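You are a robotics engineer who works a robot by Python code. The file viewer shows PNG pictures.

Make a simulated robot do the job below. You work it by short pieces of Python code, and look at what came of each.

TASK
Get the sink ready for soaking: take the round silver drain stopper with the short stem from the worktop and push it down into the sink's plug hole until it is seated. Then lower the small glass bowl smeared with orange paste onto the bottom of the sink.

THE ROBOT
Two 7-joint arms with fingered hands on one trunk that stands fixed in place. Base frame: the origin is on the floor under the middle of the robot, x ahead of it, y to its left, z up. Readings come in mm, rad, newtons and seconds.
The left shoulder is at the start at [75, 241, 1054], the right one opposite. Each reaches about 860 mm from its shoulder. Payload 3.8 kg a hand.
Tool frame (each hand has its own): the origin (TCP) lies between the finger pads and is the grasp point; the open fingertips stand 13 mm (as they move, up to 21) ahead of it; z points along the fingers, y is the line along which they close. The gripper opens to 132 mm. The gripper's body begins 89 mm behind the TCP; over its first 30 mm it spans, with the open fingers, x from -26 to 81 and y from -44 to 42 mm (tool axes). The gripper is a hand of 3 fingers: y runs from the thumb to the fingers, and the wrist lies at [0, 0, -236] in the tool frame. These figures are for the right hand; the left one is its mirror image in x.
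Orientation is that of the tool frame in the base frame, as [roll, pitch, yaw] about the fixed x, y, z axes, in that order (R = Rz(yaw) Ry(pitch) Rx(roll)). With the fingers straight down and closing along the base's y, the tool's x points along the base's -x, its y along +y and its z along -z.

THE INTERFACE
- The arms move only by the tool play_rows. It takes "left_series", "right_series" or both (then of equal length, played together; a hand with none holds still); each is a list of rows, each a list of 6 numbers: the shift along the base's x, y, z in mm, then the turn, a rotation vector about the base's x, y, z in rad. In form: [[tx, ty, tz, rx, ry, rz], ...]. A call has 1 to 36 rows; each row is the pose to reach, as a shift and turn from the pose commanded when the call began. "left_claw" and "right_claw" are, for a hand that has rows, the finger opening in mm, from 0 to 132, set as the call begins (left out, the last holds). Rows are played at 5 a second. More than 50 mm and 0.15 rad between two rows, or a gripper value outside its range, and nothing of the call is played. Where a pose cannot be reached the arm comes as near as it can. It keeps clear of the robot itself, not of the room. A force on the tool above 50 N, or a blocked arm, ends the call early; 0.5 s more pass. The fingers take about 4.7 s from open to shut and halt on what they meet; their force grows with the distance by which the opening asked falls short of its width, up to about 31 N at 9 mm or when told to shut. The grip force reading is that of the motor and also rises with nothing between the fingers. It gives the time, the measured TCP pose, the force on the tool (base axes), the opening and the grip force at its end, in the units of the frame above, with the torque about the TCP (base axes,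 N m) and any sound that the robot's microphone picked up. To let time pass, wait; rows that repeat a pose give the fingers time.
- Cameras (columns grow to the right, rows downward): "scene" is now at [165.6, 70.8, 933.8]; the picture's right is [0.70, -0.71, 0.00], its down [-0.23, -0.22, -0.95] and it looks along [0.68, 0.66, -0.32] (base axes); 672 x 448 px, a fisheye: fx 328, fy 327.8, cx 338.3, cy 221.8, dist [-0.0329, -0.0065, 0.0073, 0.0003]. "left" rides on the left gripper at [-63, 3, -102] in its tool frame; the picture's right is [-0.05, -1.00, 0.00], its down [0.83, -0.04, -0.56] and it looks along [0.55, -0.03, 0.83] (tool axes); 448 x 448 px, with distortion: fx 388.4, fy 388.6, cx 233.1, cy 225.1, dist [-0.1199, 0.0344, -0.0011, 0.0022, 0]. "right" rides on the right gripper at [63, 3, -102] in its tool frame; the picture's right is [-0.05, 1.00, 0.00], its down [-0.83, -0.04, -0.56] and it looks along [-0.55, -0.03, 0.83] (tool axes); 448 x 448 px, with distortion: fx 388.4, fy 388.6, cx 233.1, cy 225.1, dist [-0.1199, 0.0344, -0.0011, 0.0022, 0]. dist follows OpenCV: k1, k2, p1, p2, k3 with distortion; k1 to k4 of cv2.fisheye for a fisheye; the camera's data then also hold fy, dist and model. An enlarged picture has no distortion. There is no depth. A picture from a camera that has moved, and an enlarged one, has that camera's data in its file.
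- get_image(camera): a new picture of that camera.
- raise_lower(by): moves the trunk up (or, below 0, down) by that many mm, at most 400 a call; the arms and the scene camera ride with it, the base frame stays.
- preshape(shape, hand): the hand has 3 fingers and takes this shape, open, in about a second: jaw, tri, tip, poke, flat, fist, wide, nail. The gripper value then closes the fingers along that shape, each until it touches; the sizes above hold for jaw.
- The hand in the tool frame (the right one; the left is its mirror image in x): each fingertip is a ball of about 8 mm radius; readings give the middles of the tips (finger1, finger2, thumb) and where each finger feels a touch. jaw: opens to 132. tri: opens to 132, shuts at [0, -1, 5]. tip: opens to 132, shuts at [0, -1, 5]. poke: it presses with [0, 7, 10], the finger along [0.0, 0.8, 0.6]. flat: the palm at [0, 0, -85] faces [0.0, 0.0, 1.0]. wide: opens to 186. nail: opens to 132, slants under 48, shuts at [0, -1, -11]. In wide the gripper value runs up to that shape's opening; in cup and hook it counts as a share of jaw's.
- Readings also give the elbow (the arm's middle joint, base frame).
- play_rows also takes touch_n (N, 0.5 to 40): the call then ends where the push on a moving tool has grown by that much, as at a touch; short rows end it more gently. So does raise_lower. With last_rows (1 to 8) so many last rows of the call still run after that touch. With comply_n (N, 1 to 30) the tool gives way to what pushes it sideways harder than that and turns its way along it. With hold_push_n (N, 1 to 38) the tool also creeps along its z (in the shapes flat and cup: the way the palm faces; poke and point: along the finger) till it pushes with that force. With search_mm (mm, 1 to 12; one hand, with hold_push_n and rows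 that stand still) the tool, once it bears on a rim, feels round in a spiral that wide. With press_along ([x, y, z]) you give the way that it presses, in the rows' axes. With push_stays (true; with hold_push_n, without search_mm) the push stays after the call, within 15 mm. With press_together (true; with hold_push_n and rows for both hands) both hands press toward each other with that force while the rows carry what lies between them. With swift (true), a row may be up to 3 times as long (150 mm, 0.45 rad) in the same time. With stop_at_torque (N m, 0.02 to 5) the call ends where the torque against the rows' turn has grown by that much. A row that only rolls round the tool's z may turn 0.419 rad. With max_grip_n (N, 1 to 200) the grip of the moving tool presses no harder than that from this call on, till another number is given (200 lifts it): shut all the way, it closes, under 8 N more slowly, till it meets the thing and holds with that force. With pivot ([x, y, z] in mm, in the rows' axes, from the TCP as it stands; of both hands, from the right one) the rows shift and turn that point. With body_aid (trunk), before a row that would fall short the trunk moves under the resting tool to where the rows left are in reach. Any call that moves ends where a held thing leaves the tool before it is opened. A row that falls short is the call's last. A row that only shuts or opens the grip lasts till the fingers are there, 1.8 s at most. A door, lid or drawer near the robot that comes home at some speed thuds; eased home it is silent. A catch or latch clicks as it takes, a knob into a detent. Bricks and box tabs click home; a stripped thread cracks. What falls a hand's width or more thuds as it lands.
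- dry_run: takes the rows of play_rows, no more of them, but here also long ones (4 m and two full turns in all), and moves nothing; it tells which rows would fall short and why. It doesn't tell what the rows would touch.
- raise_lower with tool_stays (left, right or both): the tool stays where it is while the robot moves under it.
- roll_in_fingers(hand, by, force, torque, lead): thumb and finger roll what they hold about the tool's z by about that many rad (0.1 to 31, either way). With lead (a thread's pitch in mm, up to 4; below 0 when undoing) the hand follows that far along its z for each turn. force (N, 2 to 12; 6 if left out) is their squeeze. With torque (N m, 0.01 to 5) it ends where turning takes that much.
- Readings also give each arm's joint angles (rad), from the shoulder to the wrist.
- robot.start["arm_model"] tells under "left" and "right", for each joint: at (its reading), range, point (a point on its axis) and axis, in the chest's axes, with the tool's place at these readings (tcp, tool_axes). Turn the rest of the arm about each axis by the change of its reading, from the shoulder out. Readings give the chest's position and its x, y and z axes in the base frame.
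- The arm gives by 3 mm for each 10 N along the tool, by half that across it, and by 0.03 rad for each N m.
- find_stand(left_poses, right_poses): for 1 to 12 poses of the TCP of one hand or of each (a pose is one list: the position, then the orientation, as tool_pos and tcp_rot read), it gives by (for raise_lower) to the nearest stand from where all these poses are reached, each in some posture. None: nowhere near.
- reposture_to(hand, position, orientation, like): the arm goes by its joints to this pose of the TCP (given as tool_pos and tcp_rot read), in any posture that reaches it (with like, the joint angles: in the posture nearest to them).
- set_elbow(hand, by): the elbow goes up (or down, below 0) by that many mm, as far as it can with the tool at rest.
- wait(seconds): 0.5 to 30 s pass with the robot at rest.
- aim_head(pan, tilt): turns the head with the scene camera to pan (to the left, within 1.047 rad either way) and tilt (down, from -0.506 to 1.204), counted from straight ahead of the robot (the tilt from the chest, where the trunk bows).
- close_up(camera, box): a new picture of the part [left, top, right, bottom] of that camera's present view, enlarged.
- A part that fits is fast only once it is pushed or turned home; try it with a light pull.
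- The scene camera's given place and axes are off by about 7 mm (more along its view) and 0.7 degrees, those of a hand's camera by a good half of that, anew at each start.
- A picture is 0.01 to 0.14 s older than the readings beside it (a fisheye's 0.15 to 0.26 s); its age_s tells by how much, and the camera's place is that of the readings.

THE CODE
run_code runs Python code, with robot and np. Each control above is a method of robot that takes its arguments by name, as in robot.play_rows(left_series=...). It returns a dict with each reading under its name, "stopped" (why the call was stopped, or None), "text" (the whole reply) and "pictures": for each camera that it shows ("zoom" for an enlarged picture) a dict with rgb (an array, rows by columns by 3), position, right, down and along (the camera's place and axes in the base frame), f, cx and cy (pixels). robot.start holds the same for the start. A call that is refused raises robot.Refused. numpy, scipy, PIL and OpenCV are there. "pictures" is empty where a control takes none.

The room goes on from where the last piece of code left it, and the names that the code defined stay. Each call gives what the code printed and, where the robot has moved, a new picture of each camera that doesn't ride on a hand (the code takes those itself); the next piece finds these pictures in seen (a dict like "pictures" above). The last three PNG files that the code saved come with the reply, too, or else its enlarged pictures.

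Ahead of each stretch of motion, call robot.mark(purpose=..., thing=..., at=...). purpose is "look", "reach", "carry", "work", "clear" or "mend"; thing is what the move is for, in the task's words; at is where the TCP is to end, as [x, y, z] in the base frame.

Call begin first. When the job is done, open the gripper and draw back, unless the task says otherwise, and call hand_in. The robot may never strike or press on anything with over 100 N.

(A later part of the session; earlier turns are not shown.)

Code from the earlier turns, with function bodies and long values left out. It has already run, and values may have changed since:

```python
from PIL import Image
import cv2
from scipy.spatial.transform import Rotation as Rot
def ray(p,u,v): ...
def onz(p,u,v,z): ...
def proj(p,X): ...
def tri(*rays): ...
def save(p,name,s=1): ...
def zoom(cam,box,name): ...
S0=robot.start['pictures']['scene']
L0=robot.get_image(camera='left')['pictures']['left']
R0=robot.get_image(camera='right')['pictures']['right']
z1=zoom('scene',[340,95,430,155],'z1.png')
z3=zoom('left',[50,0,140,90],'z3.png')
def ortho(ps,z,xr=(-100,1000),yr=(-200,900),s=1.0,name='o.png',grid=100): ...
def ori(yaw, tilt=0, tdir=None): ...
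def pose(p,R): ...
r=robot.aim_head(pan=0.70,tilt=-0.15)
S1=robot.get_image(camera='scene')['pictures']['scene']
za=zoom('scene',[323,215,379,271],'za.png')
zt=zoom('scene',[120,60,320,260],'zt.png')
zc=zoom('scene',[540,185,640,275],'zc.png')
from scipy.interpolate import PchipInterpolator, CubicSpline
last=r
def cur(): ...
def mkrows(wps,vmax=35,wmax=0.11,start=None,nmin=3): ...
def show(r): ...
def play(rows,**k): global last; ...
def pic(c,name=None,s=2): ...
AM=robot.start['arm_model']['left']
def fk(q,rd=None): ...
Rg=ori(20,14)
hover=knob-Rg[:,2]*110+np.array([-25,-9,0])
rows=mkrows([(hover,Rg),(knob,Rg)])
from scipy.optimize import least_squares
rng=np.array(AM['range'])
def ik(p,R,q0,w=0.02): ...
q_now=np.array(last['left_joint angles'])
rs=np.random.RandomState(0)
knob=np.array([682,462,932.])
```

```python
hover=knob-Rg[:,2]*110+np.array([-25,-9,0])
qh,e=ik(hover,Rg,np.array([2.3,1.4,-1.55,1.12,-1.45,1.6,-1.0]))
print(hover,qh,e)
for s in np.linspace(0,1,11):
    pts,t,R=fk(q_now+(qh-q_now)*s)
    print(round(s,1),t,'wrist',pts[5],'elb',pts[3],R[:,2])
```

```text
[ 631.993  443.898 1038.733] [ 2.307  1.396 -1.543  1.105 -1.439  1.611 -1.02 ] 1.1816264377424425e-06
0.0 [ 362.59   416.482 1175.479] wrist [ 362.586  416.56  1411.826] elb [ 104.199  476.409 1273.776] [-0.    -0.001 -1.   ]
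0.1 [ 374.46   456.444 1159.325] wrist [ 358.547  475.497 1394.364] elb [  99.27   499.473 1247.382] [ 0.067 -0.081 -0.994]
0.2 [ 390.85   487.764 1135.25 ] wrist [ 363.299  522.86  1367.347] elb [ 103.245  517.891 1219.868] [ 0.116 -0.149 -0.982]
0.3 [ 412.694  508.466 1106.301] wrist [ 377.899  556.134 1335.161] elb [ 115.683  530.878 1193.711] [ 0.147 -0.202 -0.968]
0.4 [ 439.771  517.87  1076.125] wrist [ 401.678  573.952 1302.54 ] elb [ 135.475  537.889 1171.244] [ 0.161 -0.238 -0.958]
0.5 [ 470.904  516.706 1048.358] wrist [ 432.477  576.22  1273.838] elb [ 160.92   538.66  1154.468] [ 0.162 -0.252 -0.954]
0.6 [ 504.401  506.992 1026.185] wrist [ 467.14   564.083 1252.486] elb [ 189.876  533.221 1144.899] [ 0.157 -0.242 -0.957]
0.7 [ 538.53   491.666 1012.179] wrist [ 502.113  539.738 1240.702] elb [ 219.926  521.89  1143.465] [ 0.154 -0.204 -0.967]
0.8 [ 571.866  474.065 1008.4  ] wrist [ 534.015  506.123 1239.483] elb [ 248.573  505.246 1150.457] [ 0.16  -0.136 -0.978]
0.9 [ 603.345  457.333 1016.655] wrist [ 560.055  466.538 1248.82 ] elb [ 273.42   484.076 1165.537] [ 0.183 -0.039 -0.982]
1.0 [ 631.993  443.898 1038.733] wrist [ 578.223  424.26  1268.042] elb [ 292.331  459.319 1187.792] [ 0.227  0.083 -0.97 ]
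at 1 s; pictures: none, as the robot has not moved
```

```python
def on_plane(p,u,v,n,c):
    o,d=ray(p,u,v);n=np.array(n,float);return o+d*(c-o@n)/(d@n)
tap_px=[(271,308),(271,270),(274,200),(285,150),(305,130),(335,170),(360,230),(371,300),(372,400),(372,500),(372,600)]
tap=np.array([on_plane(zt,u,v,[1,-1,0],-225) for u,v in tap_px]);print(tap)
def segd(a,b,P):
    t=np.clip((P-a)@(b-a)/((b-a)@(b-a)),0,1);return np.linalg.norm(P-(a+t[:,None]*(b-a)),axis=1).min()
def clear(q):
    pts,t,R=fk(q);return min(segd(pts[3],pts[5],tap),segd(pts[5],t,tap))
print('now',clear(q_now))
for p in [(470,380,1080),(500,380,1070),(520,370,1070),(540,380,1060),(520,400,1060),(560,380,1060)]:
    p=np.array(p,float)
    q,e=ik(p,Rg,np.array([2.1,1.55,-1.4,1.6,-1.3,1.6,-1.0]))
    path=[q_now+(q-q_now)*s for s in np.linspace(0,1,21)]
    T=np.array([fk(x)[1] for x in path])
    print(p,q,round(e,3),'clear',round(min(clear(x) for x in path)),'mid',T[10],'minz',T[:,2].min().round())
```

```text
[[ 362.079  587.079 1112.49 ]
 [ 362.11   587.11  1136.006]
 [ 364.92   589.92  1181.029]
 [ 375.443  600.443 1219.646]
 [ 396.234  621.234 1247.96 ]
 [ 432.304  657.304 1245.044]
 [ 468.036  693.036 1220.581]
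 [ 485.737  710.737 1171.765]
 [ 487.306  712.306 1088.124]
 [ 487.188  712.188 1003.75 ]
 [ 487.071  712.071  919.385]]
now 173.45226040061766
[ 470.  380. 1080.] [ 2.319  1.743 -1.259  1.849 -1.334  1.835 -0.572] 0.0 clear 117 mid [ 391.651  463.493 1096.008] minz 1072.0
[ 500.  380. 1070.] [ 2.299  1.681 -1.295  1.766 -1.376  1.792 -0.607] 0.0 clear 110 mid [ 406.03   469.368 1086.955] minz 1061.0
[ 520.  370. 1070.] [ 2.307  1.616 -1.315  1.703 -1.393  1.783 -0.609] 0.0 clear 107 mid [ 416.356  469.439 1081.646] minz 1057.0
[ 540.  380. 1060.] [ 2.283  1.59  -1.337  1.632 -1.421  1.748 -0.663] 0.0 clear 100 mid [ 425.221  477.103 1075.876] minz 1047.0
[ 520.  400. 1060.] [ 2.269  1.67  -1.318  1.684 -1.409  1.755 -0.69 ] 0.0 clear 101 mid [ 414.188  480.95  1082.709] minz 1052.0
[ 560.  380. 1060.] [ 2.286  1.537 -1.355  1.547 -1.438  1.738 -0.699] 0.0 clear 95 mid [ 434.828  481.08  1071.748] minz 1043.0
at 1 s; pictures: none, as the robot has not moved
```

```python
for wp in [(430,420,1050),(400,420,1020),(450,450,1020),(470,400,1020),(420,380,1000),(480,470,1040)]:
    rows=mkrows([(wp,ori(10,8)),(hover,Rg),(knob,Rg)])
    print(wp,len(rows),robot.dry_run(left_series=rows)['text'].split('\n')[0][:200])
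for yaw,t in [(20,18),(20,22),(20,26),(-20,14),(60,14),(-70,14),(110,14)]:
    R=ori(yaw,t,20)
    rows=mkrows([(hover,R),(knob,R)])
    print(yaw,t,len(rows),robot.dry_run(left_series=rows)['text'].split('\n')[0][:200])
```

```text
(430, 420, 1050) 16 left hand would fall short: row 12, 13, 14, 15, 16 (row 12: joint 2 at its end (1 is at the shoulder); short by 6.0 mm and 0.0 rad; another posture of the arm reaches the last pose; with body_aid the 
(400, 420, 1020) 18 every row is in reach
(450, 450, 1020) 17 every row is in reach
(470, 400, 1020) 17 left hand would fall short: row 13, 14, 15, 16, 17 (row 13: joint 2 at its end (1 is at the shoulder); short by 8.0 mm and 0.0 rad; another posture of the arm reaches the last pose; with body_aid the 
(420, 380, 1000) 18 left hand would fall short: row 14, 15, 16, 17, 18 (row 14: joint 2 at its end (1 is at the shoulder); short by 7.0 mm and 0.0 rad; another posture of the arm reaches the last pose; with body_aid the 
(480, 470, 1040) 16 left hand would fall short: row 12, 13, 14, 15, 16 (row 12: joint 2 at its end (1 is at the shoulder); short by 7.0 mm and 0.0 rad; another posture of the arm reaches the last pose; with body_aid the 
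20 18 15 left hand would fall short: row 14, 15 (row 14: joint 2 at its end (1 is at the shoulder); short by 19.0 mm and 0.0 rad; another posture of the arm reaches the last pose; with body_aid the robot looks
20 22 15 every row is in reach
20 26 15 every row is in reach
-20 14 15 left hand would fall short: row 12, 13, 14, 15 (row 12: joint 2 at its end (1 is at the shoulder); short by 30.0 mm and 0.0 rad; another posture of the arm reaches the last pose; with body_aid the rob
60 14 16 left hand would fall short: row 13, 14, 15, 16 (row 13: joint 2 at its end (1 is at the shoulder); short by 30.0 mm and 0.0 rad; another posture of the arm reaches the last pose; with body_aid the rob
-70 14 18 left hand would fall short: row 14, 15, 16, 17, 18 (row 14: joint 2 at its end (1 is at the shoulder); short by 4.0 mm and 0.0 rad; another posture of the arm reaches the last pose; with body_aid the 
110 14 24 left hand would fall short: row 21, 22, 23, 24 (row 21: joint 2 at its end (1 is at the shoulder); short by 27.0 mm and 0.0 rad; another posture of the arm reaches the last pose; with body_aid the rob
at 1 s; pictures: scene
```

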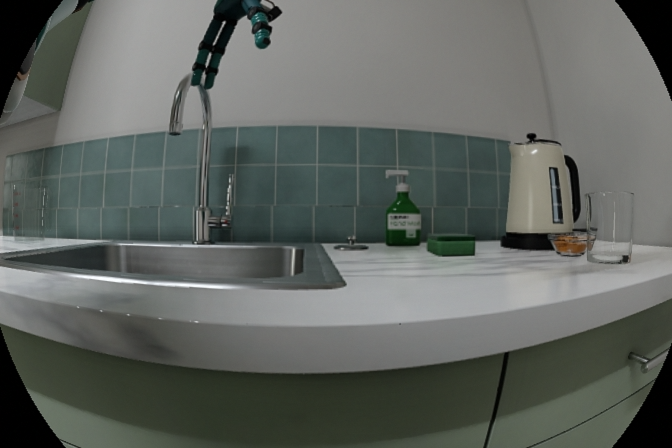

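```python
wp=np.array([450,450,1020.])
robot.mark(purpose='reach',thing='round silver drain stopper',at=[682,462,936])
play(mkrows([(wp,ori(10,8))]),left_claw=60)
L1=pic('left','l1.png')
print(clear(np.array(last['left_joint angles'])))
print(robot.dry_run(left_series=mkrows([(hover,Rg),(knob,Rg)]))['text'])
```

```text
clock: 3.3
left_tool_pos: [450.4, 451.1, 1020.6]
left_tcp_rot: [-3.14, 0.142, -2.964]
left_contact_force: [0.4, -0.4, 0.3]
left_ft_torque: [0.02, 0.01, -0.01]
left_gripper_width: 60.4
left_grip_force: 0.1
left_shape: jaw
left_fingertips: [[-12.0, 38.3, 6.2], [11.7, 38.6, 5.3], [-0.2, -39.6, 4.4]]
left_joint angles: [0.682, 2.07, 0.033, 1.738, -1.145, 1.574, -1.044]
left_elbow: [133.9, 524.7, 1200.7]
left joints allow a turn about the tool's z of: [1.92, -4.363]
trunk travel left (down, up): [-366.0, 116.0]
chest position: [43.1, 0.2, 1064.1]
137.73329303376286
left hand would fall short: row 8, 9, 10, 11, 12 (row 8: joint 2 at its end (1 is at the shoulder); short by 9.0 mm and 0.0 rad; another posture of the arm reaches the last pose; with body_aid the robot looks for a place from which the rows are in reach)
left fingertips at the last pose, as now bent (base frame): [[681.0, 502.0, 929.0], [659.0, 494.0, 923.0], [696.0, 424.0, 928.0]]
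at 3 s; pictures: scene, l1.png
```

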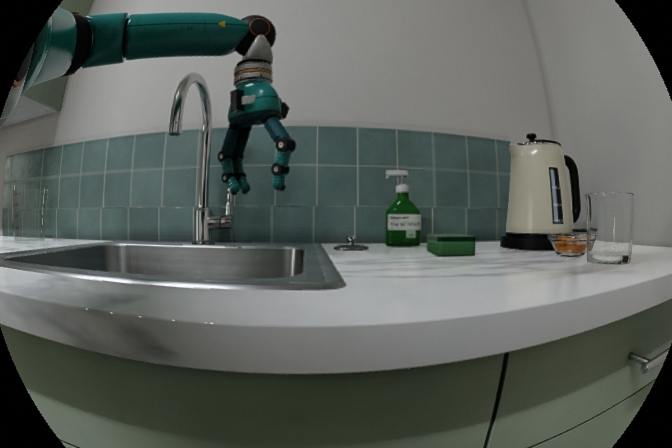

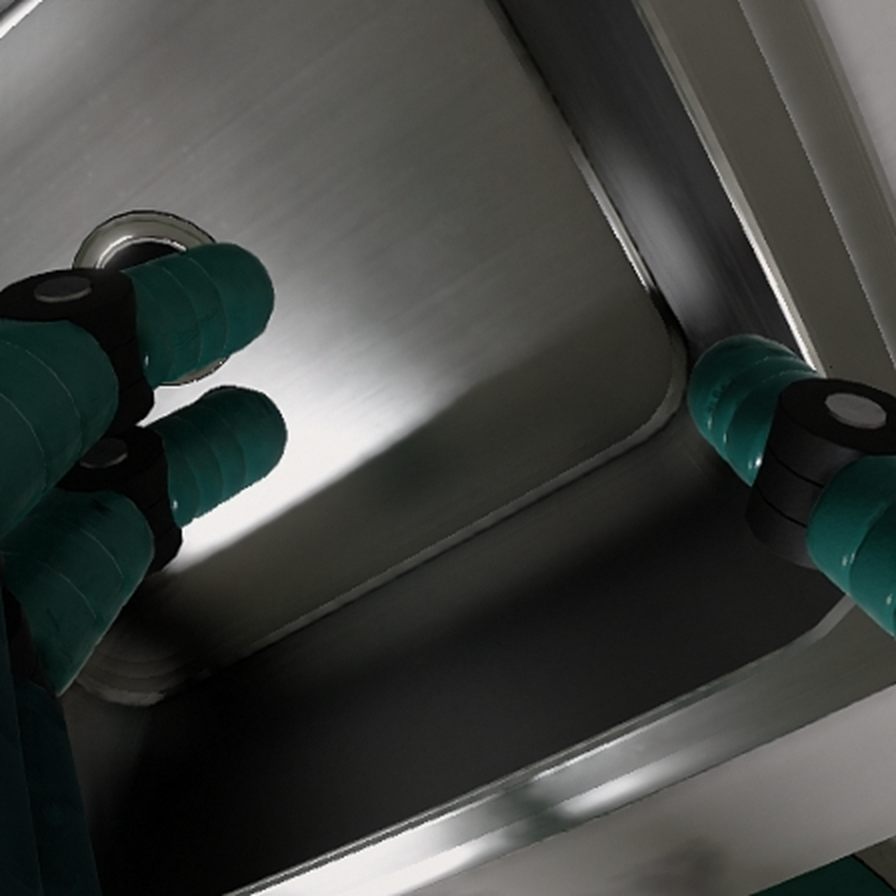

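```python
def fitcircle(obs,x0):
    # obs: list of (pic,[(u,v)..]); horizontal circle x,y,z,r
    rays=[ray(p,u,v) for p,l in obs for u,v in l]
    def f(x):
        return [np.linalg.norm((o+d*(x[2]-o[2])/d[2])[:2]-x[:2])-x[3] for o,d in rays]
    s=least_squares(f,x0);return s.x,np.abs(s.fun).max()
holeobs=[(z3,[(62,90),(75,5),(80,170),(130,256),(205,305),(275,316),(340,297),(384,240),(400,170),(388,100),(360,40)]),
 (L1,[(x/2-.25,y/2-.25) for x,y in [(73,265),(90,232),(140,210),(185,218),(213,240),(226,360),(205,378),(170,385)]])]
print(fitcircle(holeobs,[366,590,740,45]))
q_now=np.array(last['left_joint angles'])
for p in [hover,hover+[-40,-20,0],hover+[-80,-20,0]]:
  for q1 in (2.0,2.3):
    q,e=ik(p,Rg,np.array([q1,1.45,0.75-q1,1.3,-1.4,1.6,-1.0]))
    path=[q_now+(q-q_now)*s for s in np.linspace(0,1,21)]
    T=np.array([fk(x)[1] for x in path])
    print(p,q,round(e,3),'clear',round(min(clear(x) for x in path)),'mid',T[10],'minz',T[:,2].min().round())
```

```text
(array([366.485, 588.2  , 752.639,  45.209]), np.float64(1.3924428583137356))
[ 631.993  443.898 1038.733] [ 2.157  1.383 -1.279  1.104 -1.56   1.696 -1.013] 0.0 clear 61 mid [529.088 495.577 983.239] minz 981.0
[ 631.993  443.898 1038.733] [ 2.315  1.396 -1.557  1.105 -1.432  1.606 -1.02 ] 0.0 clear 60 mid [530.466 485.017 970.887] minz 968.0
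[ 591.993  423.898 1038.733] [ 2.129  1.501 -1.237  1.37  -1.521  1.716 -0.861] 0.0 clear 80 mid [507.69  477.305 993.672] minz 993.0
[ 591.993  423.898 1038.733] [ 2.338  1.517 -1.543  1.373 -1.426  1.622 -0.87 ] 0.0 clear 78 mid [510.286 469.391 984.252] minz 983.0
[ 551.993  423.898 1038.733] [ 2.105  1.62  -1.205  1.555 -1.478  1.723 -0.789] 0.0 clear 95 mid [ 488.316  469.267 1003.096] minz 1003.0
[ 551.993  423.898 1038.733] [ 2.353  1.636 -1.527  1.559 -1.416  1.643 -0.798] 0.0 clear 93 mid [490.958 464.717 996.034] minz 996.0
at 3 s; pictures: none, as the robot has not moved
```

```python
g=knob+[0,0,4]
for t in (14,15,16,17,18,20):
    R=ori(20,t); hv=g-R[:,2]*80+np.array([-20,-7,0])
    print(t,hv,robot.dry_run(left_series=mkrows([(hv,R),(g,R)]))['text'].split('\n')[0][:170])
```

```text
14 [ 643.813  448.381 1013.624] left hand would fall short: row 8, 9, 10, 11 (row 8: joint 2 at its end (1 is at the shoulder); short by 18.0 mm and 0.0 rad; another posture of the arm reaches the last 
15 [ 642.543  447.918 1013.274] left hand would fall short: row 8, 9, 10, 11 (row 8: joint 2 at its end (1 is at the shoulder); short by 8.0 mm and 0.0 rad; another posture of the arm reaches the last p
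16 [ 641.279  447.458 1012.901] left hand would fall short: row 9, 10, 11 (row 9: joint 2 at its end (1 is at the shoulder); short by 33.0 mm and 0.0 rad; another posture of the arm reaches the last pos
17 [ 640.021  447.    1012.504] left hand would fall short: row 9, 10, 11 (row 9: joint 2 at its end (1 is at the shoulder); short by 15.0 mm and 0.0 rad; another posture of the arm reaches the last pos
18 [ 638.77   446.545 1012.085] left hand would fall short: row 10, 11 (row 10: joint 2 at its end (1 is at the shoulder); short by 19.0 mm and 0.0 rad; another posture of the arm reaches the last pose;
20 [ 636.288  445.642 1011.175] every row is in reach
at 3 s; pictures: scene
```

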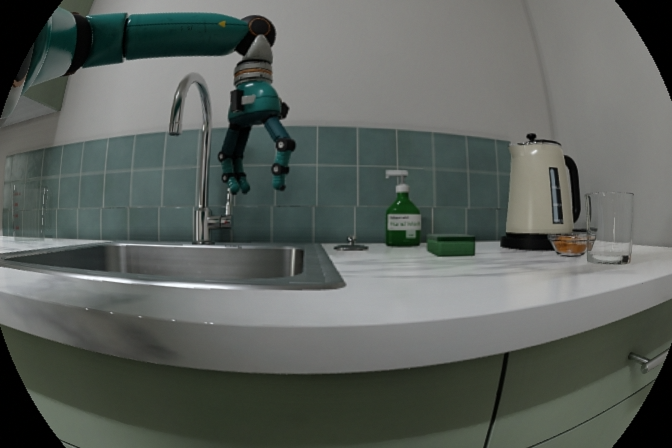

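```python
for p in [(480,430,1025),(500,430,1025),(500,410,1025),(520,420,1025),(520,400,1025)]:
  for q1 in (1.9,2.3,2.6):
    p=np.array(p,float)
    q,e=ik(p,Rg,np.array([q1,1.75,0.75-q1,1.7,-1.3,1.6,-0.9]))
    path=[q_now+(q-q_now)*s for s in np.linspace(0,1,21)]
    T=np.array([fk(x)[1] for x in path])
    print(p,q,round(e,3),'clear',round(min(clear(x) for x in path)),'mid',T[10],'minz',T[:,2].min().round())
zz=zoom('scene',[100,0,300,200],'zz.png')
```

```text
[ 480.  430. 1025.] [ 1.971  1.844 -1.088  1.846 -1.396  1.687 -0.713] 0.0 clear 123 mid [ 455.745  459.14  1013.42 ] minz 1013.0
[ 480.  430. 1025.] [ 2.355  1.853 -1.504  1.853 -1.395  1.654 -0.718] 0.0 clear 119 mid [ 456.476  461.844 1009.844] minz 1009.0
[ 480.  430. 1025.] [ 2.646  1.851 -1.817  1.851 -1.396  1.63  -0.722] 0.0 clear 115 mid [ 457.96   462.749 1006.398] minz 1006.0
[ 500.  430. 1025.] [ 1.981  1.784 -1.1    1.774 -1.424  1.694 -0.73 ] 0.0 clear 115 mid [ 464.323  462.452 1009.771] minz 1009.0
[ 500.  430. 1025.] [ 2.349  1.799 -1.517  1.781 -1.404  1.639 -0.738] 0.0 clear 111 mid [ 465.916  463.144 1004.892] minz 1004.0
[ 500.  430. 1025.] [ 2.631  1.795 -1.834  1.779 -1.391  1.6   -0.745] 0.0 clear 107 mid [ 468.337  461.88  1000.023] minz 999.0
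[ 500.  410. 1025.] [ 1.997  1.756 -1.098  1.809 -1.423  1.705 -0.667] 0.0 clear 118 mid [ 464.233  453.375 1007.305] minz 1007.0
[ 500.  410. 1025.] [ 2.358  1.773 -1.515  1.816 -1.398  1.64  -0.677] 0.0 clear 114 mid [ 466.36   453.189 1002.215] minz 1002.0
[ 500.  410. 1025.] [ 2.636  1.768 -1.832  1.814 -1.381  1.594 -0.685] 0.0 clear 110 mid [469.253 450.971 997.032] minz 996.0
[ 520.  420. 1025.] [ 2.002  1.713 -1.114  1.717 -1.451  1.704 -0.721] 0.0 clear 109 mid [ 473.019  461.507 1004.855] minz 1004.0
[ 520.  420. 1025.] [ 2.348  1.732 -1.529  1.723 -1.409  1.626 -0.732] 0.0 clear 105 mid [475.529 459.687 998.6  ] minz 998.0
[ 520.  420. 1025.] [ 2.615  1.725 -1.845  1.721 -1.38   1.57  -0.742] 0.0 clear 102 mid [478.884 455.753 992.191] minz 991.0
[ 520.  400. 1025.] [ 2.017  1.685 -1.114  1.75  -1.45   1.714 -0.66 ] 0.0 clear 111 mid [ 473.105  452.531 1002.338] minz 1002.0
[ 520.  400. 1025.] [ 2.357  1.706 -1.526  1.755 -1.404  1.628 -0.672] 0.0 clear 108 mid [476.08  449.851 996.056] minz 995.0
[ 520.  400. 1025.] [ 2.62   1.699 -1.842  1.753 -1.371  1.565 -0.684] 0.0 clear 105 mid [479.811 444.994 989.497] minz 989.0
at 3 s; pictures: zz.png
```

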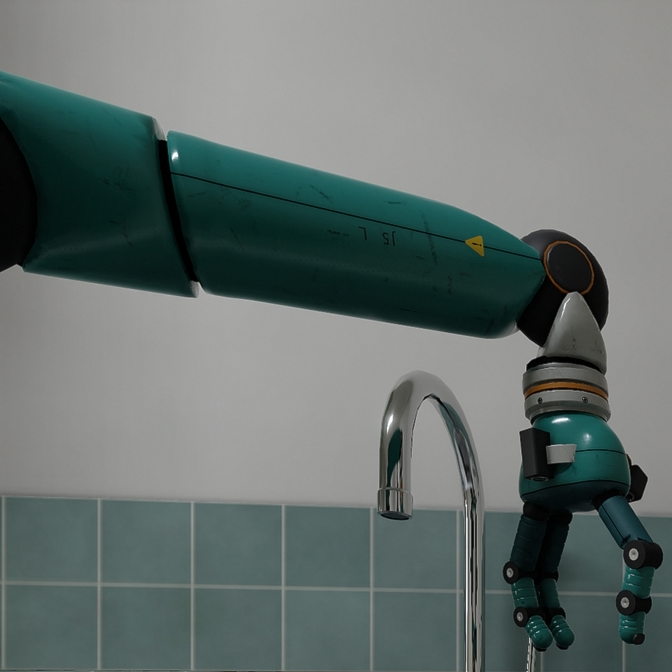

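```python
p=np.array([505,415,1025.])
q,e=ik(p,Rg,np.array([2.2,1.75,-1.4,1.8,-1.4,1.65,-0.7]))
ps=pose(p,Rg)
last=robot.reposture_to(hand='left',position=ps[:3],orientation=ps[3:],like=[float(x) for x in q]);show(last)
for t in (11,12,13,14):
    R=ori(20,t); hv=g-R[:,2]*70+np.array([-15,-5,0])
    print(t,hv,robot.dry_run(left_series=mkrows([(hv,R),(g,R)]))['text'].split('\n')[0][:170])
```

```text
clock: 7.0
left_tool_pos: [505.2, 415.0, 1024.5]
left_tcp_rot: [3.139, 0.243, -2.797]
left_contact_force: [0.0, 0.0, -0.7]
left_ft_torque: [-0.04, -0.02, 0.01]
left_gripper_width: 59.9
left_grip_force: 0.2
left_shape: jaw
left_fingertips: [[-11.7, 39.1, 5.3], [12.6, 38.2, 5.4], [-0.2, -38.7, 4.1]]
left_joint angles: [2.236, 1.766, -1.386, 1.789, -1.41, 1.653, -0.7]
left_elbow: [194.6, 526.4, 1173.7]
trunk travel left (down, up): [-366.0, 116.0]
chest position: [43.0, 0.1, 1064.2]
11 [ 654.449  452.432 1004.714] every row is in reach
12 [ 653.324  452.022 1004.47 ] every row is in reach
13 [ 652.203  451.614 1004.206] every row is in reach
14 [ 651.087  451.208 1003.921] every row is in reach
at 7 s; pictures: scene
```

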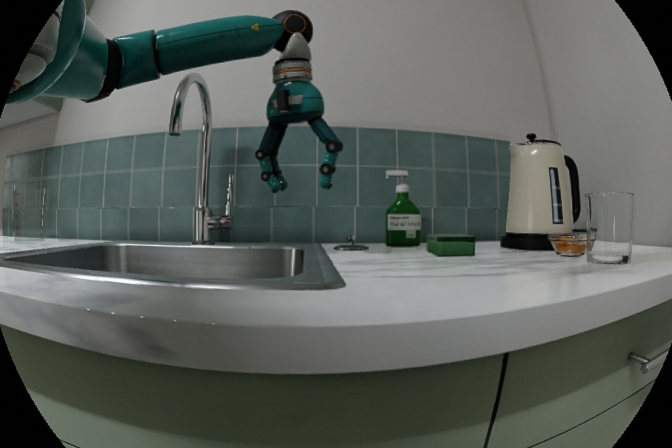

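```python
Rg=ori(20,12)
play(mkrows([([662,455,998],Rg)]),left_claw=48)
L2=pic('left','l2.png')
zz=zoom('scene',[305,175,395,265],'zz.png')
```

```text
clock: 8.8
left_tool_pos: [660.6, 455.6, 1001.5]
left_tcp_rot: [-3.138, 0.211, -2.79]
left_contact_force: [1.4, 0.8, 0.0]
left_ft_torque: [0.01, 0.02, 0.03]
left_gripper_width: 47.3
left_grip_force: 0.0
left_shape: jaw
left_fingertips: [[-11.4, 32.2, 4.5], [11.5, 31.5, 5.1], [-0.4, -33.2, 3.6]]
left_joint angles: [2.176, 1.286, -1.459, 0.895, -1.47, 1.588, -1.127]
left_elbow: [323.5, 441.9, 1163.6]
left joints allow a turn about the tool's z of: [1.745, -4.014]
trunk travel left (down, up): [-366.0, 116.0]
chest position: [43.2, 0.0, 1064.2]
at 9 s; pictures: scene, l2.png, zz.png
```

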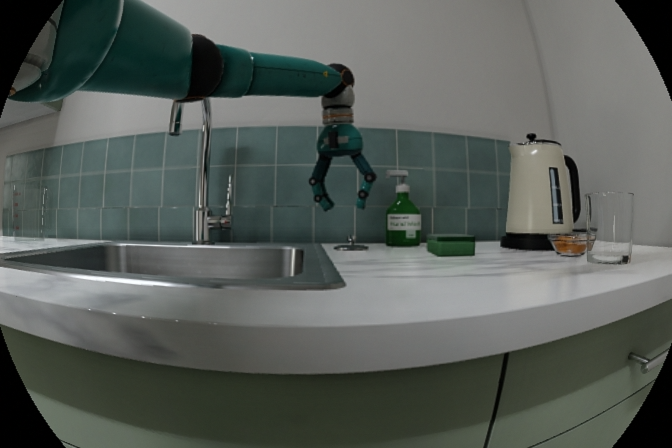

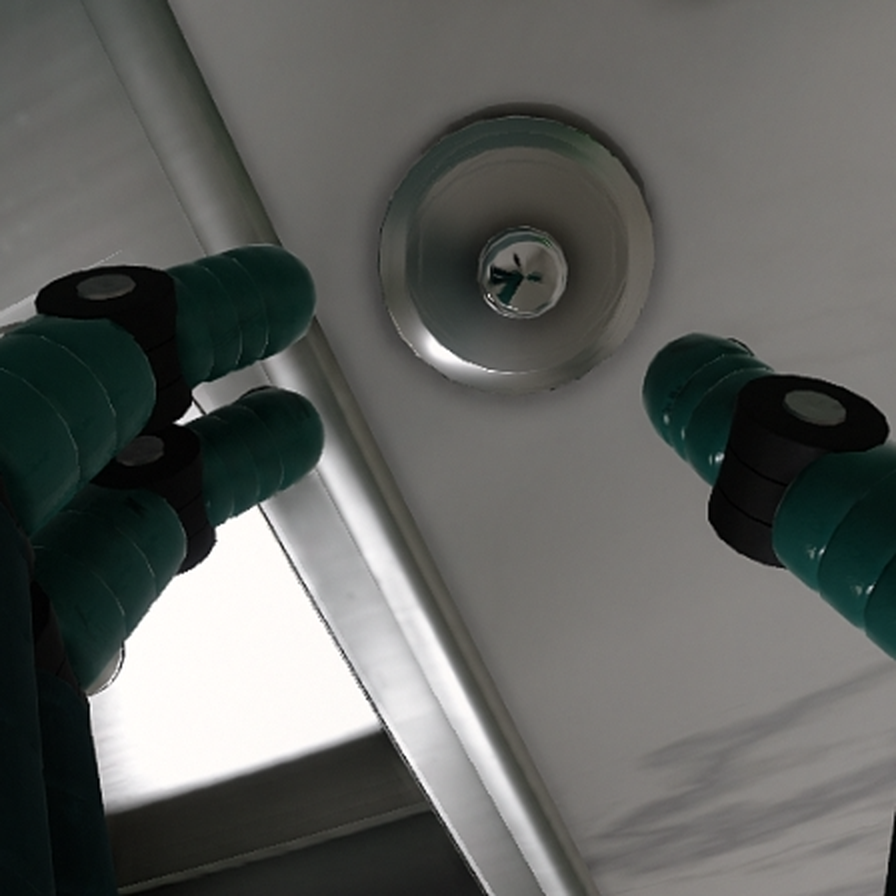

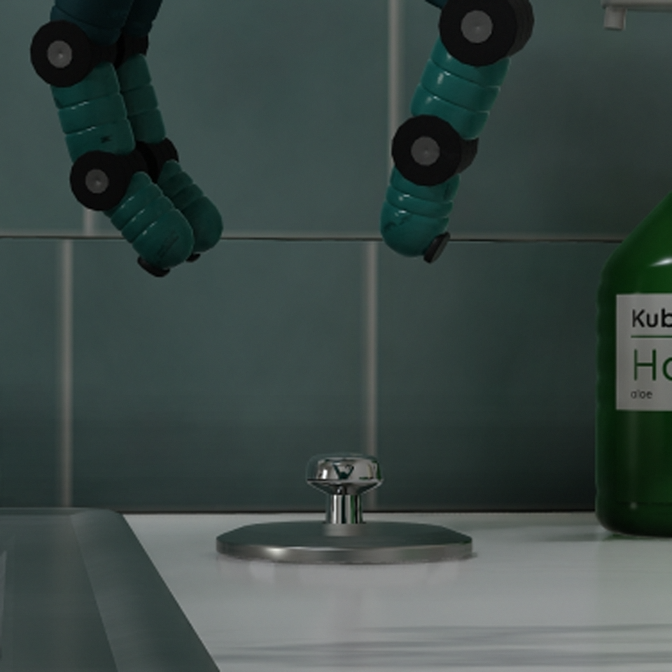

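```python
def tips(rd=None):
    rd=rd or last
    p=np.array(rd['left_tool_pos']);R=Rot.from_euler('xyz',rd['left_tcp_rot']).as_matrix()
    return np.array(rd['left_fingertips'])@R.T+p
def overlay(p,name,s=2,spheres=(),circles=(),pts=()):
    im=cv2.resize(p['rgb'],None,fx=s,fy=s,interpolation=cv2.INTER_CUBIC)
    th=np.linspace(0,2*np.pi,48)
    def ring(c,n,r):
        n=np.array(n,float);n/=np.linalg.norm(n);a=np.cross(n,[1,0.1,0.2]);a/=np.linalg.norm(a);b=np.cross(n,a)
        return np.array(c)+r*(np.outer(np.cos(th),a)+np.outer(np.sin(th),b))
    L=[ring(c,np.array(c)-p['position'],r) for c,r in spheres]+[ring(c,n,r) for c,n,r in circles]+[np.atleast_2d(x) for x in pts]
    for X in L:
        for u,v in proj(p,X):
            if abs(u)<5000 and abs(v)<5000: cv2.circle(im,(int(round((u+.5)*s-.5)),int(round((v+.5)*s-.5))),1,(255,0,0),-1)
    Image.fromarray(im).save(name)
h=lambda l:[(x/2-.25,y/2-.25) for x,y in l]
print(tips())
kn,e=tri(ray(L2,261,136),ray(zz,345,474));print('knob',kn,e)
rd2=last;zz2=zz
overlay(L2,'a.png',2,spheres=[(t,8) for t in tips()],circles=[(kn,[0,0,1],10.3),(kn-[0,0,18],[0,0,1],34.5)])
overlay(zz,'b.png',1,spheres=[(t,8) for t in tips()],circles=[(kn,[0,0,1],10.3),(kn-[0,0,18],[0,0,1],34.5)])
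```

```text
[[660.889 489.987 999.374]
 [640.226 481.659 993.994]
 [673.09  424.805 998.18 ]]
knob [675.329 451.129 932.296] [np.float64(4.799552094332677), np.float64(4.799552094332648)]
at 9 s; pictures: a.png, b.png
```

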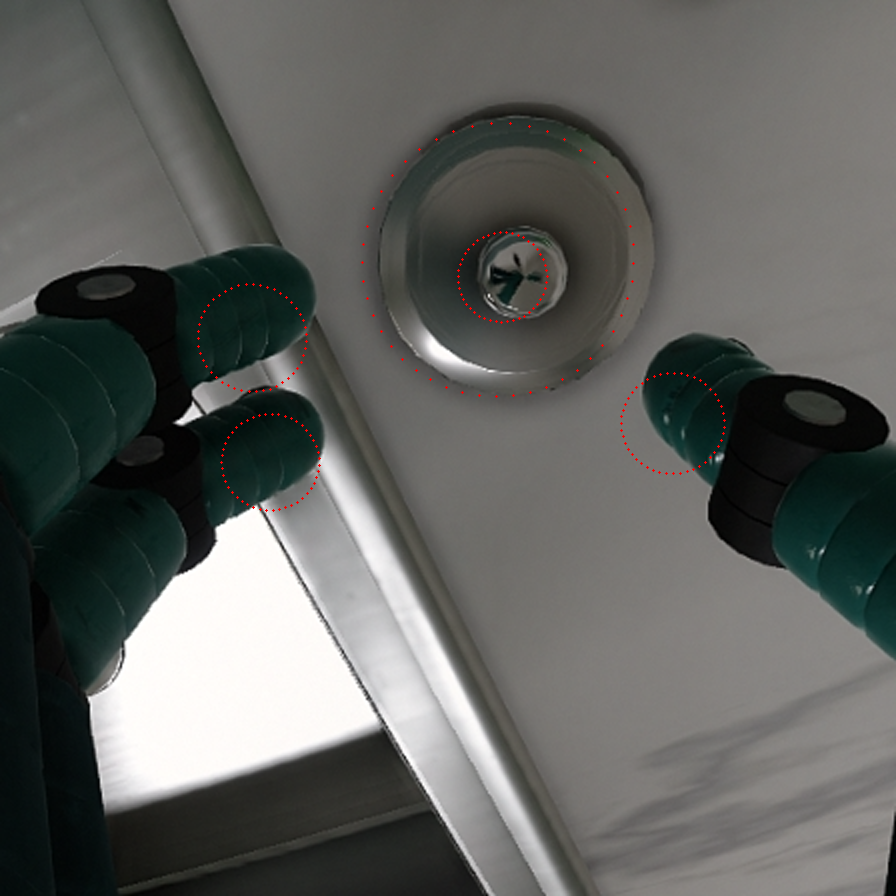

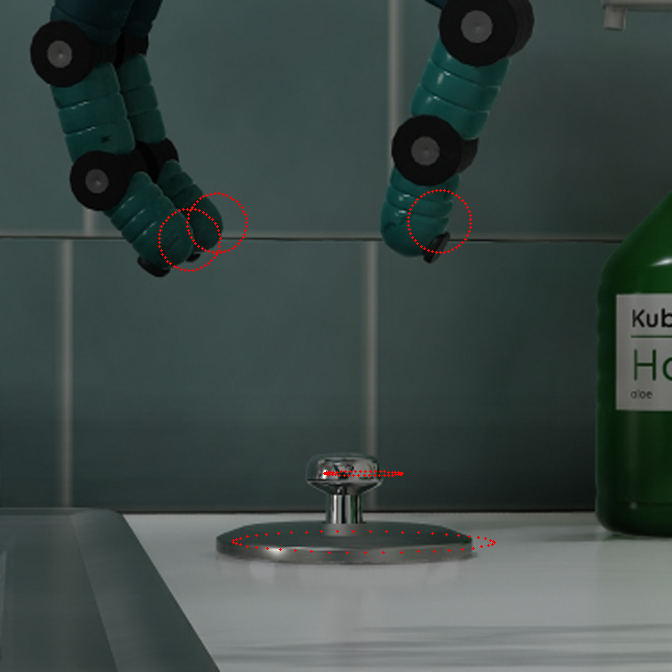

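```python
def corr(p,x):
    M=np.stack([p['right'],p['down'],p['along']],1).astype(float)
    M2=M@Rot.from_rotvec(x[3:6]).as_matrix()
    q=dict(p);q['position']=np.array(p['position'])+M@x[:3];q['right'],q['down'],q['along']=M2.T
    return q
def toolpose(p):
    # tool pose from a left-camera picture's nominal data
    Mt=np.array([[-0.05,-1,0],[0.83,-0.04,-0.56],[0.55,-0.03,0.83]]).T
    M=np.stack([p['right'],p['down'],p['along']],1)
    R=M@CT.T; return np.array(p['position'])-R@ct,R
R2=Rot.from_euler('xyz',rd2['left_tcp_rot']).as_matrix();p2=np.array(rd2['left_tool_pos'])
CT=R2.T@np.stack([L2['right'],L2['down'],L2['along']],1);ct=R2.T@(L2['position']-p2);print(CT,ct)
def T(p,x): t,R=toolpose(p);return R@np.array(x,float)+t
known=[]  # cam, pic, uv, X, sigma_mm
for uv,x in zip(h([(262,297),(277,437),(693,385)]),[(-12,32,5),(12,32,5),(0,-33,4)]): known.append(('L',L2,uv,T(L2,x),0.5))
for uv,x in zip(h([(219,296),(238,434),(740,386)]),[(-12,38.4,5.4),(12,38.4,5.4),(0,-39.2,4.2)]): known.append(('L',L1,uv,T(L1,x),0.5))
for uv,x in zip([(194,223),(164,240),(412,227)],[(-12,32,5),(12,32,5),(0,-33,4)]): known.append(('S',zz2,uv,T(L2,x),0.8))
for uv,x in zip([(362,170),(319,154),(506,52)],[(-12,74.3,5.4),(12,74.3,5.4),(0,-75,4.2)]): known.append(('S',zt,uv,T(L0,x),1.5))
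shared=[[('L',L2,(261,136),.5),('S',zz2,(345,474),.5),('S',z1,(294,301),.7)],
        [('L',L0,(441,55),3),('S',z1,(288,503),2),('S',S1,(346,285),2)]]
def ba():
    def f(x):
        c={'L':x[:6],'S':x[6:12]};res=[]
        for cam,p,uv,X,s in known:
            o,d=ray(corr(p,c[cam]),*uv);res+=list(np.cross(X-o,d)/s)
        for i,l in enumerate(shared):
            X=x[12+3*i:15+3*i]
            for cam,p,uv,s in l:
                o,d=ray(corr(p,c[cam]),*uv);res+=list(np.cross(X-o,d)/s)
        return np.r_[res,x[:3]/3,x[3:6]/0.005,x[6:9]/5,x[9:12]/0.008]
    x0=np.r_[np.zeros(12),np.concatenate([tri(*[ray(p,*uv) for _,p,uv,_ in l])[0] for l in shared])]
    s=least_squares(f,x0,x_scale='jac');print(s.x,np.abs(s.fun).max());return s.x
xb=ba();cL,cS=xb[:6],xb[6:12];kn=xb[12:15]
overlay(corr(L2,cL),'a.png',2,spheres=[(t,8) for t in tips()],circles=[(kn,[0,0,1],10.3),(kn-[0,0,18],[0,0,1],34.5)])
overlay(corr(zz2,cS),'b.png',1,spheres=[(t,8) for t in tips()],circles=[(kn,[0,0,1],10.3),(kn-[0,0,18],[0,0,1],34.5)])
print(fitcircle([(corr(p,cL),l) for p,l in holeobs],[366,590,740,45]))
```

```text
[[-0.053  0.831  0.554]
 [-0.999 -0.044 -0.03 ]
 [-0.    -0.554  0.832]] [ -62.813    2.737 -100.688]
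[ -2.935   4.895   4.98   -0.      0.001   0.009  -1.496   0.6    -1.664   0.001   0.012  -0.004 671.89  447.104 932.849 372.307 225.687 912.858] 1.7737867803650307
(array([360.498, 588.669, 748.46 ,  45.294]), np.float64(1.3392725710410716))
at 9 s; pictures: a.png, b.png
```

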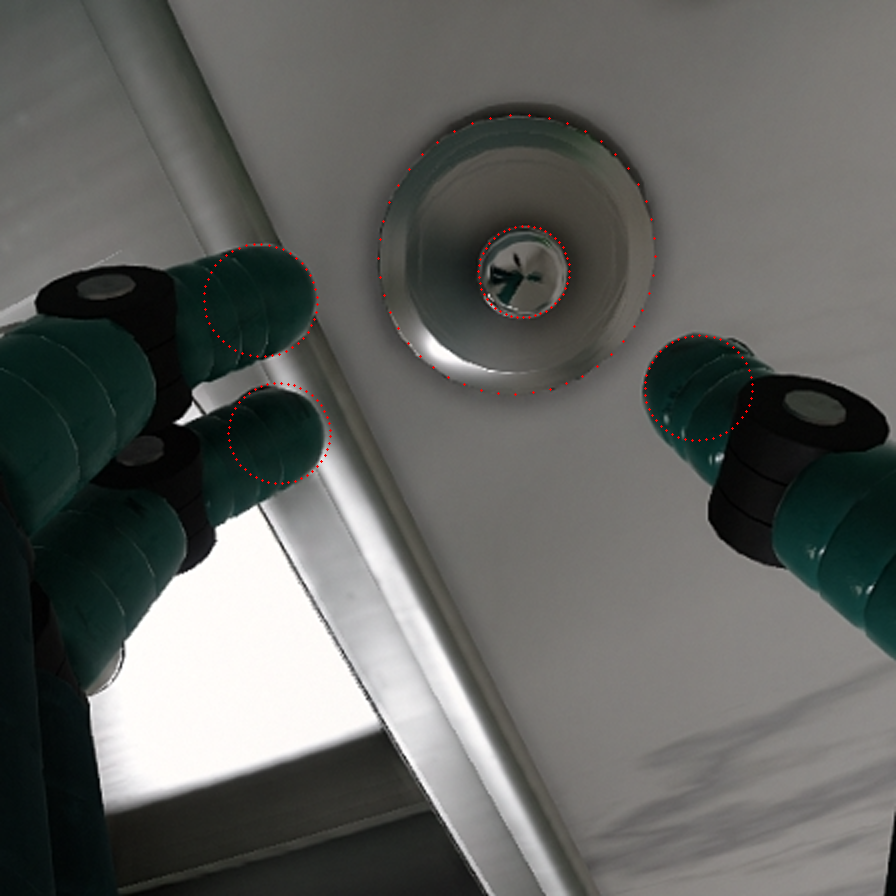

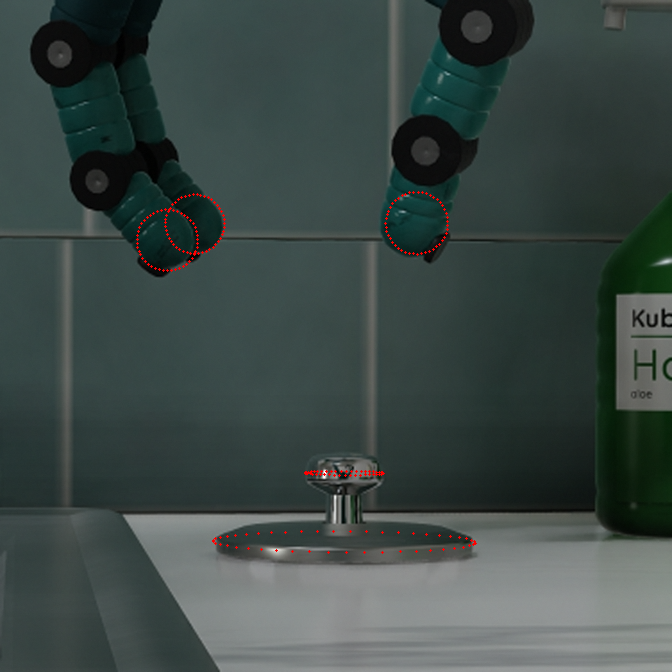

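```python
Rg=ori(20,9.5)
g=kn-Rg@np.array([0,1.8,4]);g[2]=936.0
rows=mkrows([(g,Rg)],vmax=18)
print(g,robot.dry_run(left_series=rows)['text'])
robot.mark(purpose='reach',thing='round silver drain stopper',at=[float(x) for x in g])
play(rows,touch_n=6)
L3=pic('left');overlay(corr(L3,cL),'a.png',2,spheres=[(t,8) for t in tips()],circles=[(kn,[0,0,1],10)])
zz=zoom('scene',[321,205,381,265],'zz.png');print(tips())
```

```text
[671.886 445.187 936.   ] every row is in reach
left fingertips at the last pose, as now bent (base frame): [[674.0, 479.0, 930.0], [652.0, 471.0, 926.0], [685.0, 414.0, 929.0]]
clock: 11.9
left_tool_pos: [673.1, 445.2, 933.0]
left_tcp_rot: [-3.141, 0.163, -2.788]
left_contact_force: [-0.3, 0.0, 1.5]
left_ft_torque: [-0.02, -0.01, 0.02]
left_gripper_width: 47.3
left_grip_force: 0.1
left_shape: jaw
left_fingertips: [[-11.4, 32.2, 4.5], [11.5, 31.5, 5.1], [-0.4, -33.2, 3.6]]
left_joint angles: [2.058, 1.222, -1.457, 0.855, -1.449, 1.508, -1.126]
left_elbow: [340.6, 429.9, 1135.1]
left joints allow a turn about the tool's z of: [1.745, -4.189]
trunk travel left (down, up): [-366.0, 116.0]
chest position: [43.1, 0.1, 1064.2]
[[673.192 479.555 930.391]
 [652.327 471.107 926.083]
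 [685.512 414.39  929.532]]
at 12 s; pictures: scene, a.png, zz.png
```

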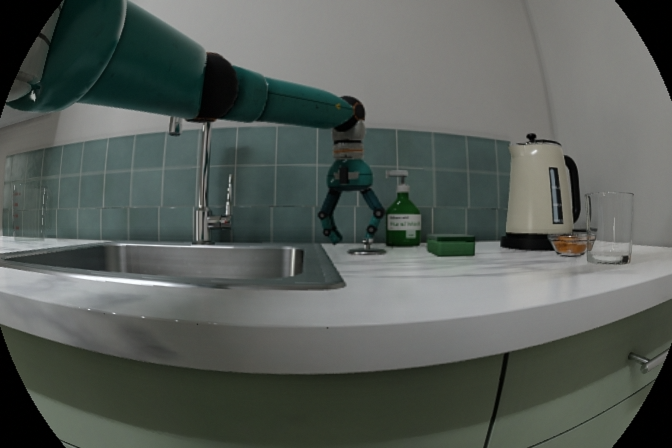

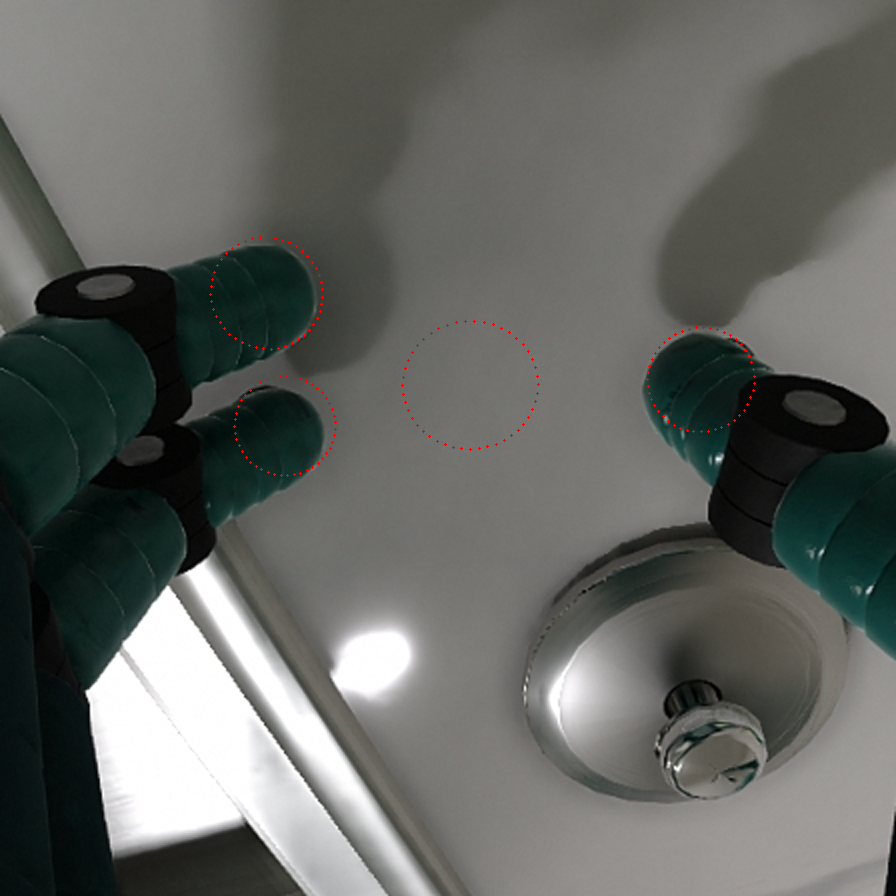

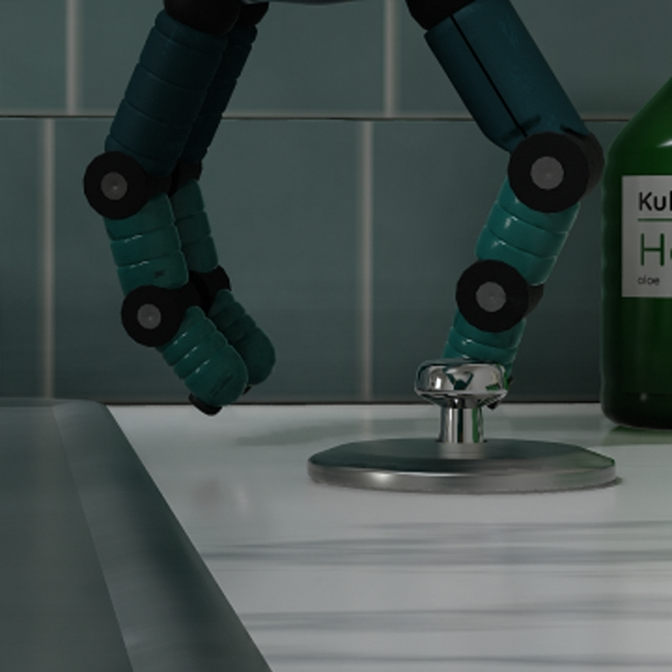

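```python
Rs=Rot.from_euler('xyz',robot.start['left_tcp_rot']).as_matrix()
CT=Rs.T@np.stack([L0['right'],L0['down'],L0['along']],1);ct=Rs.T@(L0['position']-np.array(robot.start['left_tool_pos']));print(ct)
r=robot.get_image(camera='left');print(r['text']);L4=r['pictures']['left'];print(toolpose(L4),toolpose(L2)[0])
zz4=zoom('scene',[321,205,381,265],'zz.png')
known=[]
for uv,x in zip(h([(262,297),(277,437),(693,385)]),[(-12,32,5),(12,32,5),(0,-33,4)]): known.append(('L',L2,uv,T(L2,x),0.5))
for uv,x in zip(h([(219,296),(238,434),(740,386)]),[(-12,38.4,5.4),(12,38.4,5.4),(0,-39.2,4.2)]): known.append(('L',L1,uv,T(L1,x),0.5))
for uv,x in zip([(194,223),(164,240),(412,227)],[(-12,32,5),(12,32,5),(0,-33,4)]): known.append(('S',zz2,uv,T(L2,x),0.8))
for uv,x in zip([(246,356),(217,376)],[(-12,32,5),(12,32,5)]): known.append(('S',zz4,uv,T(L4,x),0.8))
for uv,x in zip([(362,170),(319,154),(506,52)],[(-12,74.3,5.4),(12,74.3,5.4),(0,-75,4.2)]): known.append(('S',zt,uv,T(L0,x),1.5))
shared.append([('L',L4,h([(711,749)])[0],.7),('S',zz4,(461,382),.5)])
xb=ba();cL,cS=xb[:6],xb[6:12];kn=xb[18:21]
overlay(corr(L4,cL),'a.png',2,spheres=[(t,8) for t in tips()],circles=[(kn,[0,0,1],10),(kn-[0,0,18],[0,0,1],34)])
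```

```text
[ -63.404    3.039 -101.365]
taken
(array([671.838, 444.856, 933.59 ]), array([[-0.926, -0.346,  0.155],
       [-0.341,  0.938,  0.057],
       [-0.165, -0.   , -0.986]])) [ 660.386  454.998 1000.715]
[ -2.41    4.997   5.928  -0.      0.001   0.008  -1.456   0.847  -3.124  -0.001   0.011  -0.002 671.398 446.641 931.439 371.756 225.268 912.17
 621.009 374.677 931.434] 1.9760534607813123
at 12 s; pictures: zz.png, a.png
```

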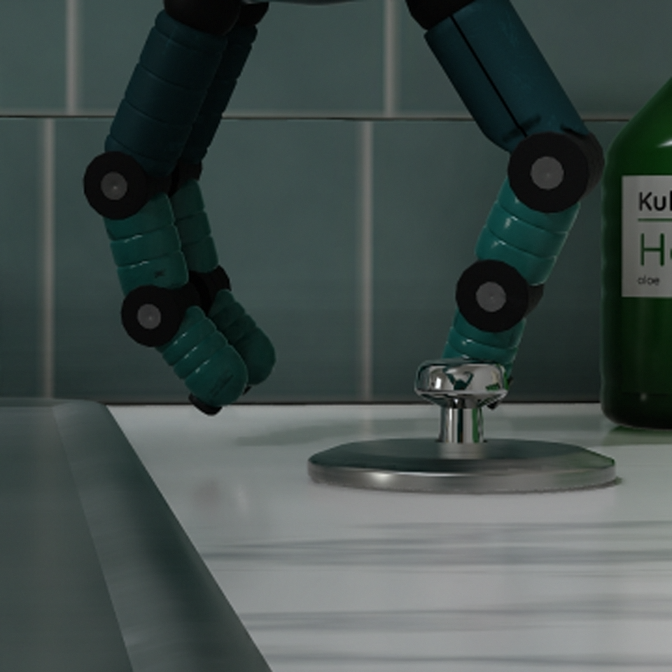

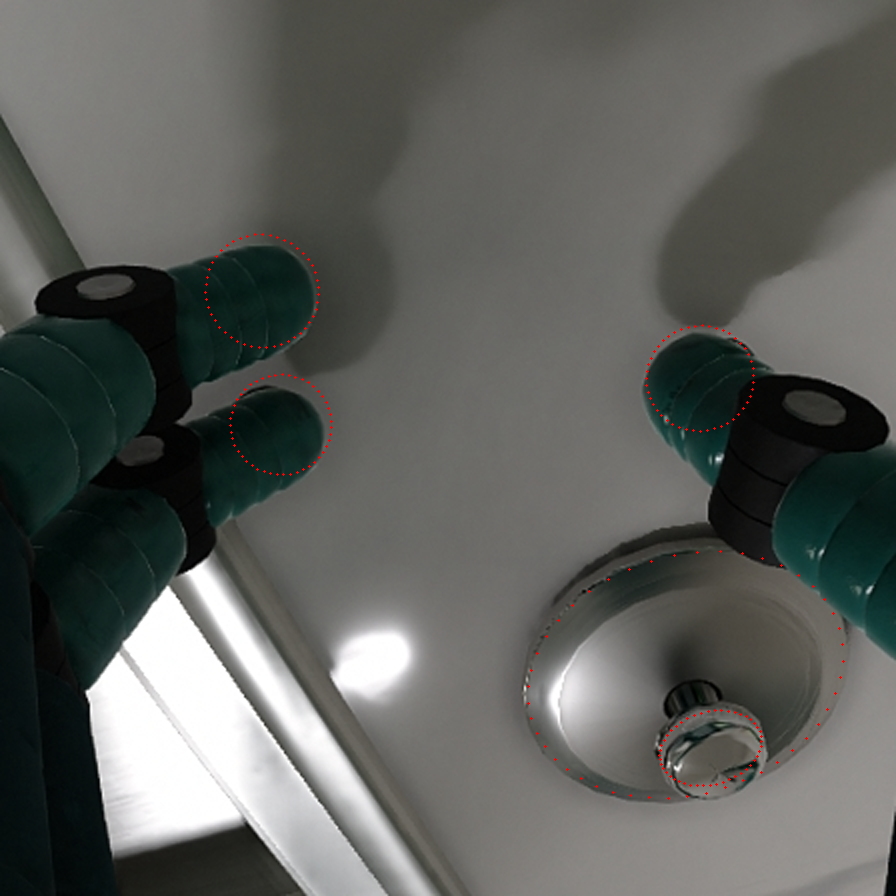

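```python
cmd=(np.array([672.5,445,933.1]),Rot.from_euler('xyz',last['left_tcp_rot']).as_matrix())
def go(wps,vmax=35,wmax=0.11,dry=False,extra=0,**k):
    global cmd
    rows=mkrows(wps,vmax,wmax,start=cmd);rows+=[rows[-1]]*extra
    t=robot.dry_run(left_series=rows)['text']
    if dry or not t.startswith('every row'):
        print(len(rows),t);return rows
    play(rows,**k)
    cmd=(np.array(wps[-1][0],float),wps[-1][1]) if last['stopped'] is None else cur()
    return rows
Rg=ori(20,0)
g=np.array([621.3,374.8,932])-Rg@np.array([0,1.8,4]);g[2]=935.5
robot.mark(purpose='reach',thing='round silver drain stopper',at=[float(x) for x in g])
go([([664,436,960],ori(20,7.5)),([643,405,970],ori(20,3.5)),(g+[1,1,25],Rg),(g,Rg)],vmax=16)
L5=pic('left');overlay(corr(L5,cL),'a.png',2,spheres=[(t,8) for t in tips()],circles=[(kn,[0,0,1],10)])
zz=zoom('scene',[337,205,397,265],'zz.png');print(tips())
```

```text
clock: 14.4
left_tool_pos: [622.2, 373.0, 934.2]
left_tcp_rot: [3.14, 0.002, -2.795]
left_contact_force: [-0.7, 0.0, 0.0]
left_ft_torque: [-0.02, -0.01, -0.01]
left_gripper_width: 47.3
left_grip_force: 0.1
left_shape: jaw
left_fingertips: [[-11.4, 32.2, 4.5], [11.5, 31.5, 5.1], [-0.4, -33.2, 3.6]]
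left_joint angles: [2.107, 1.258, -1.492, 1.11, -1.342, 1.63, -0.909]
left_elbow: [329.0, 434.4, 1146.7]
left joints allow a turn about the tool's z of: [2.094, -3.84]
trunk travel left (down, up): [-366.0, 116.0]
chest position: [43.7, 0.9, 1063.4]
[[621.99  407.167 929.774]
 [600.69  398.731 929.127]
 [633.859 341.918 930.548]]
at 14 s; pictures: scene, a.png, zz.png
```

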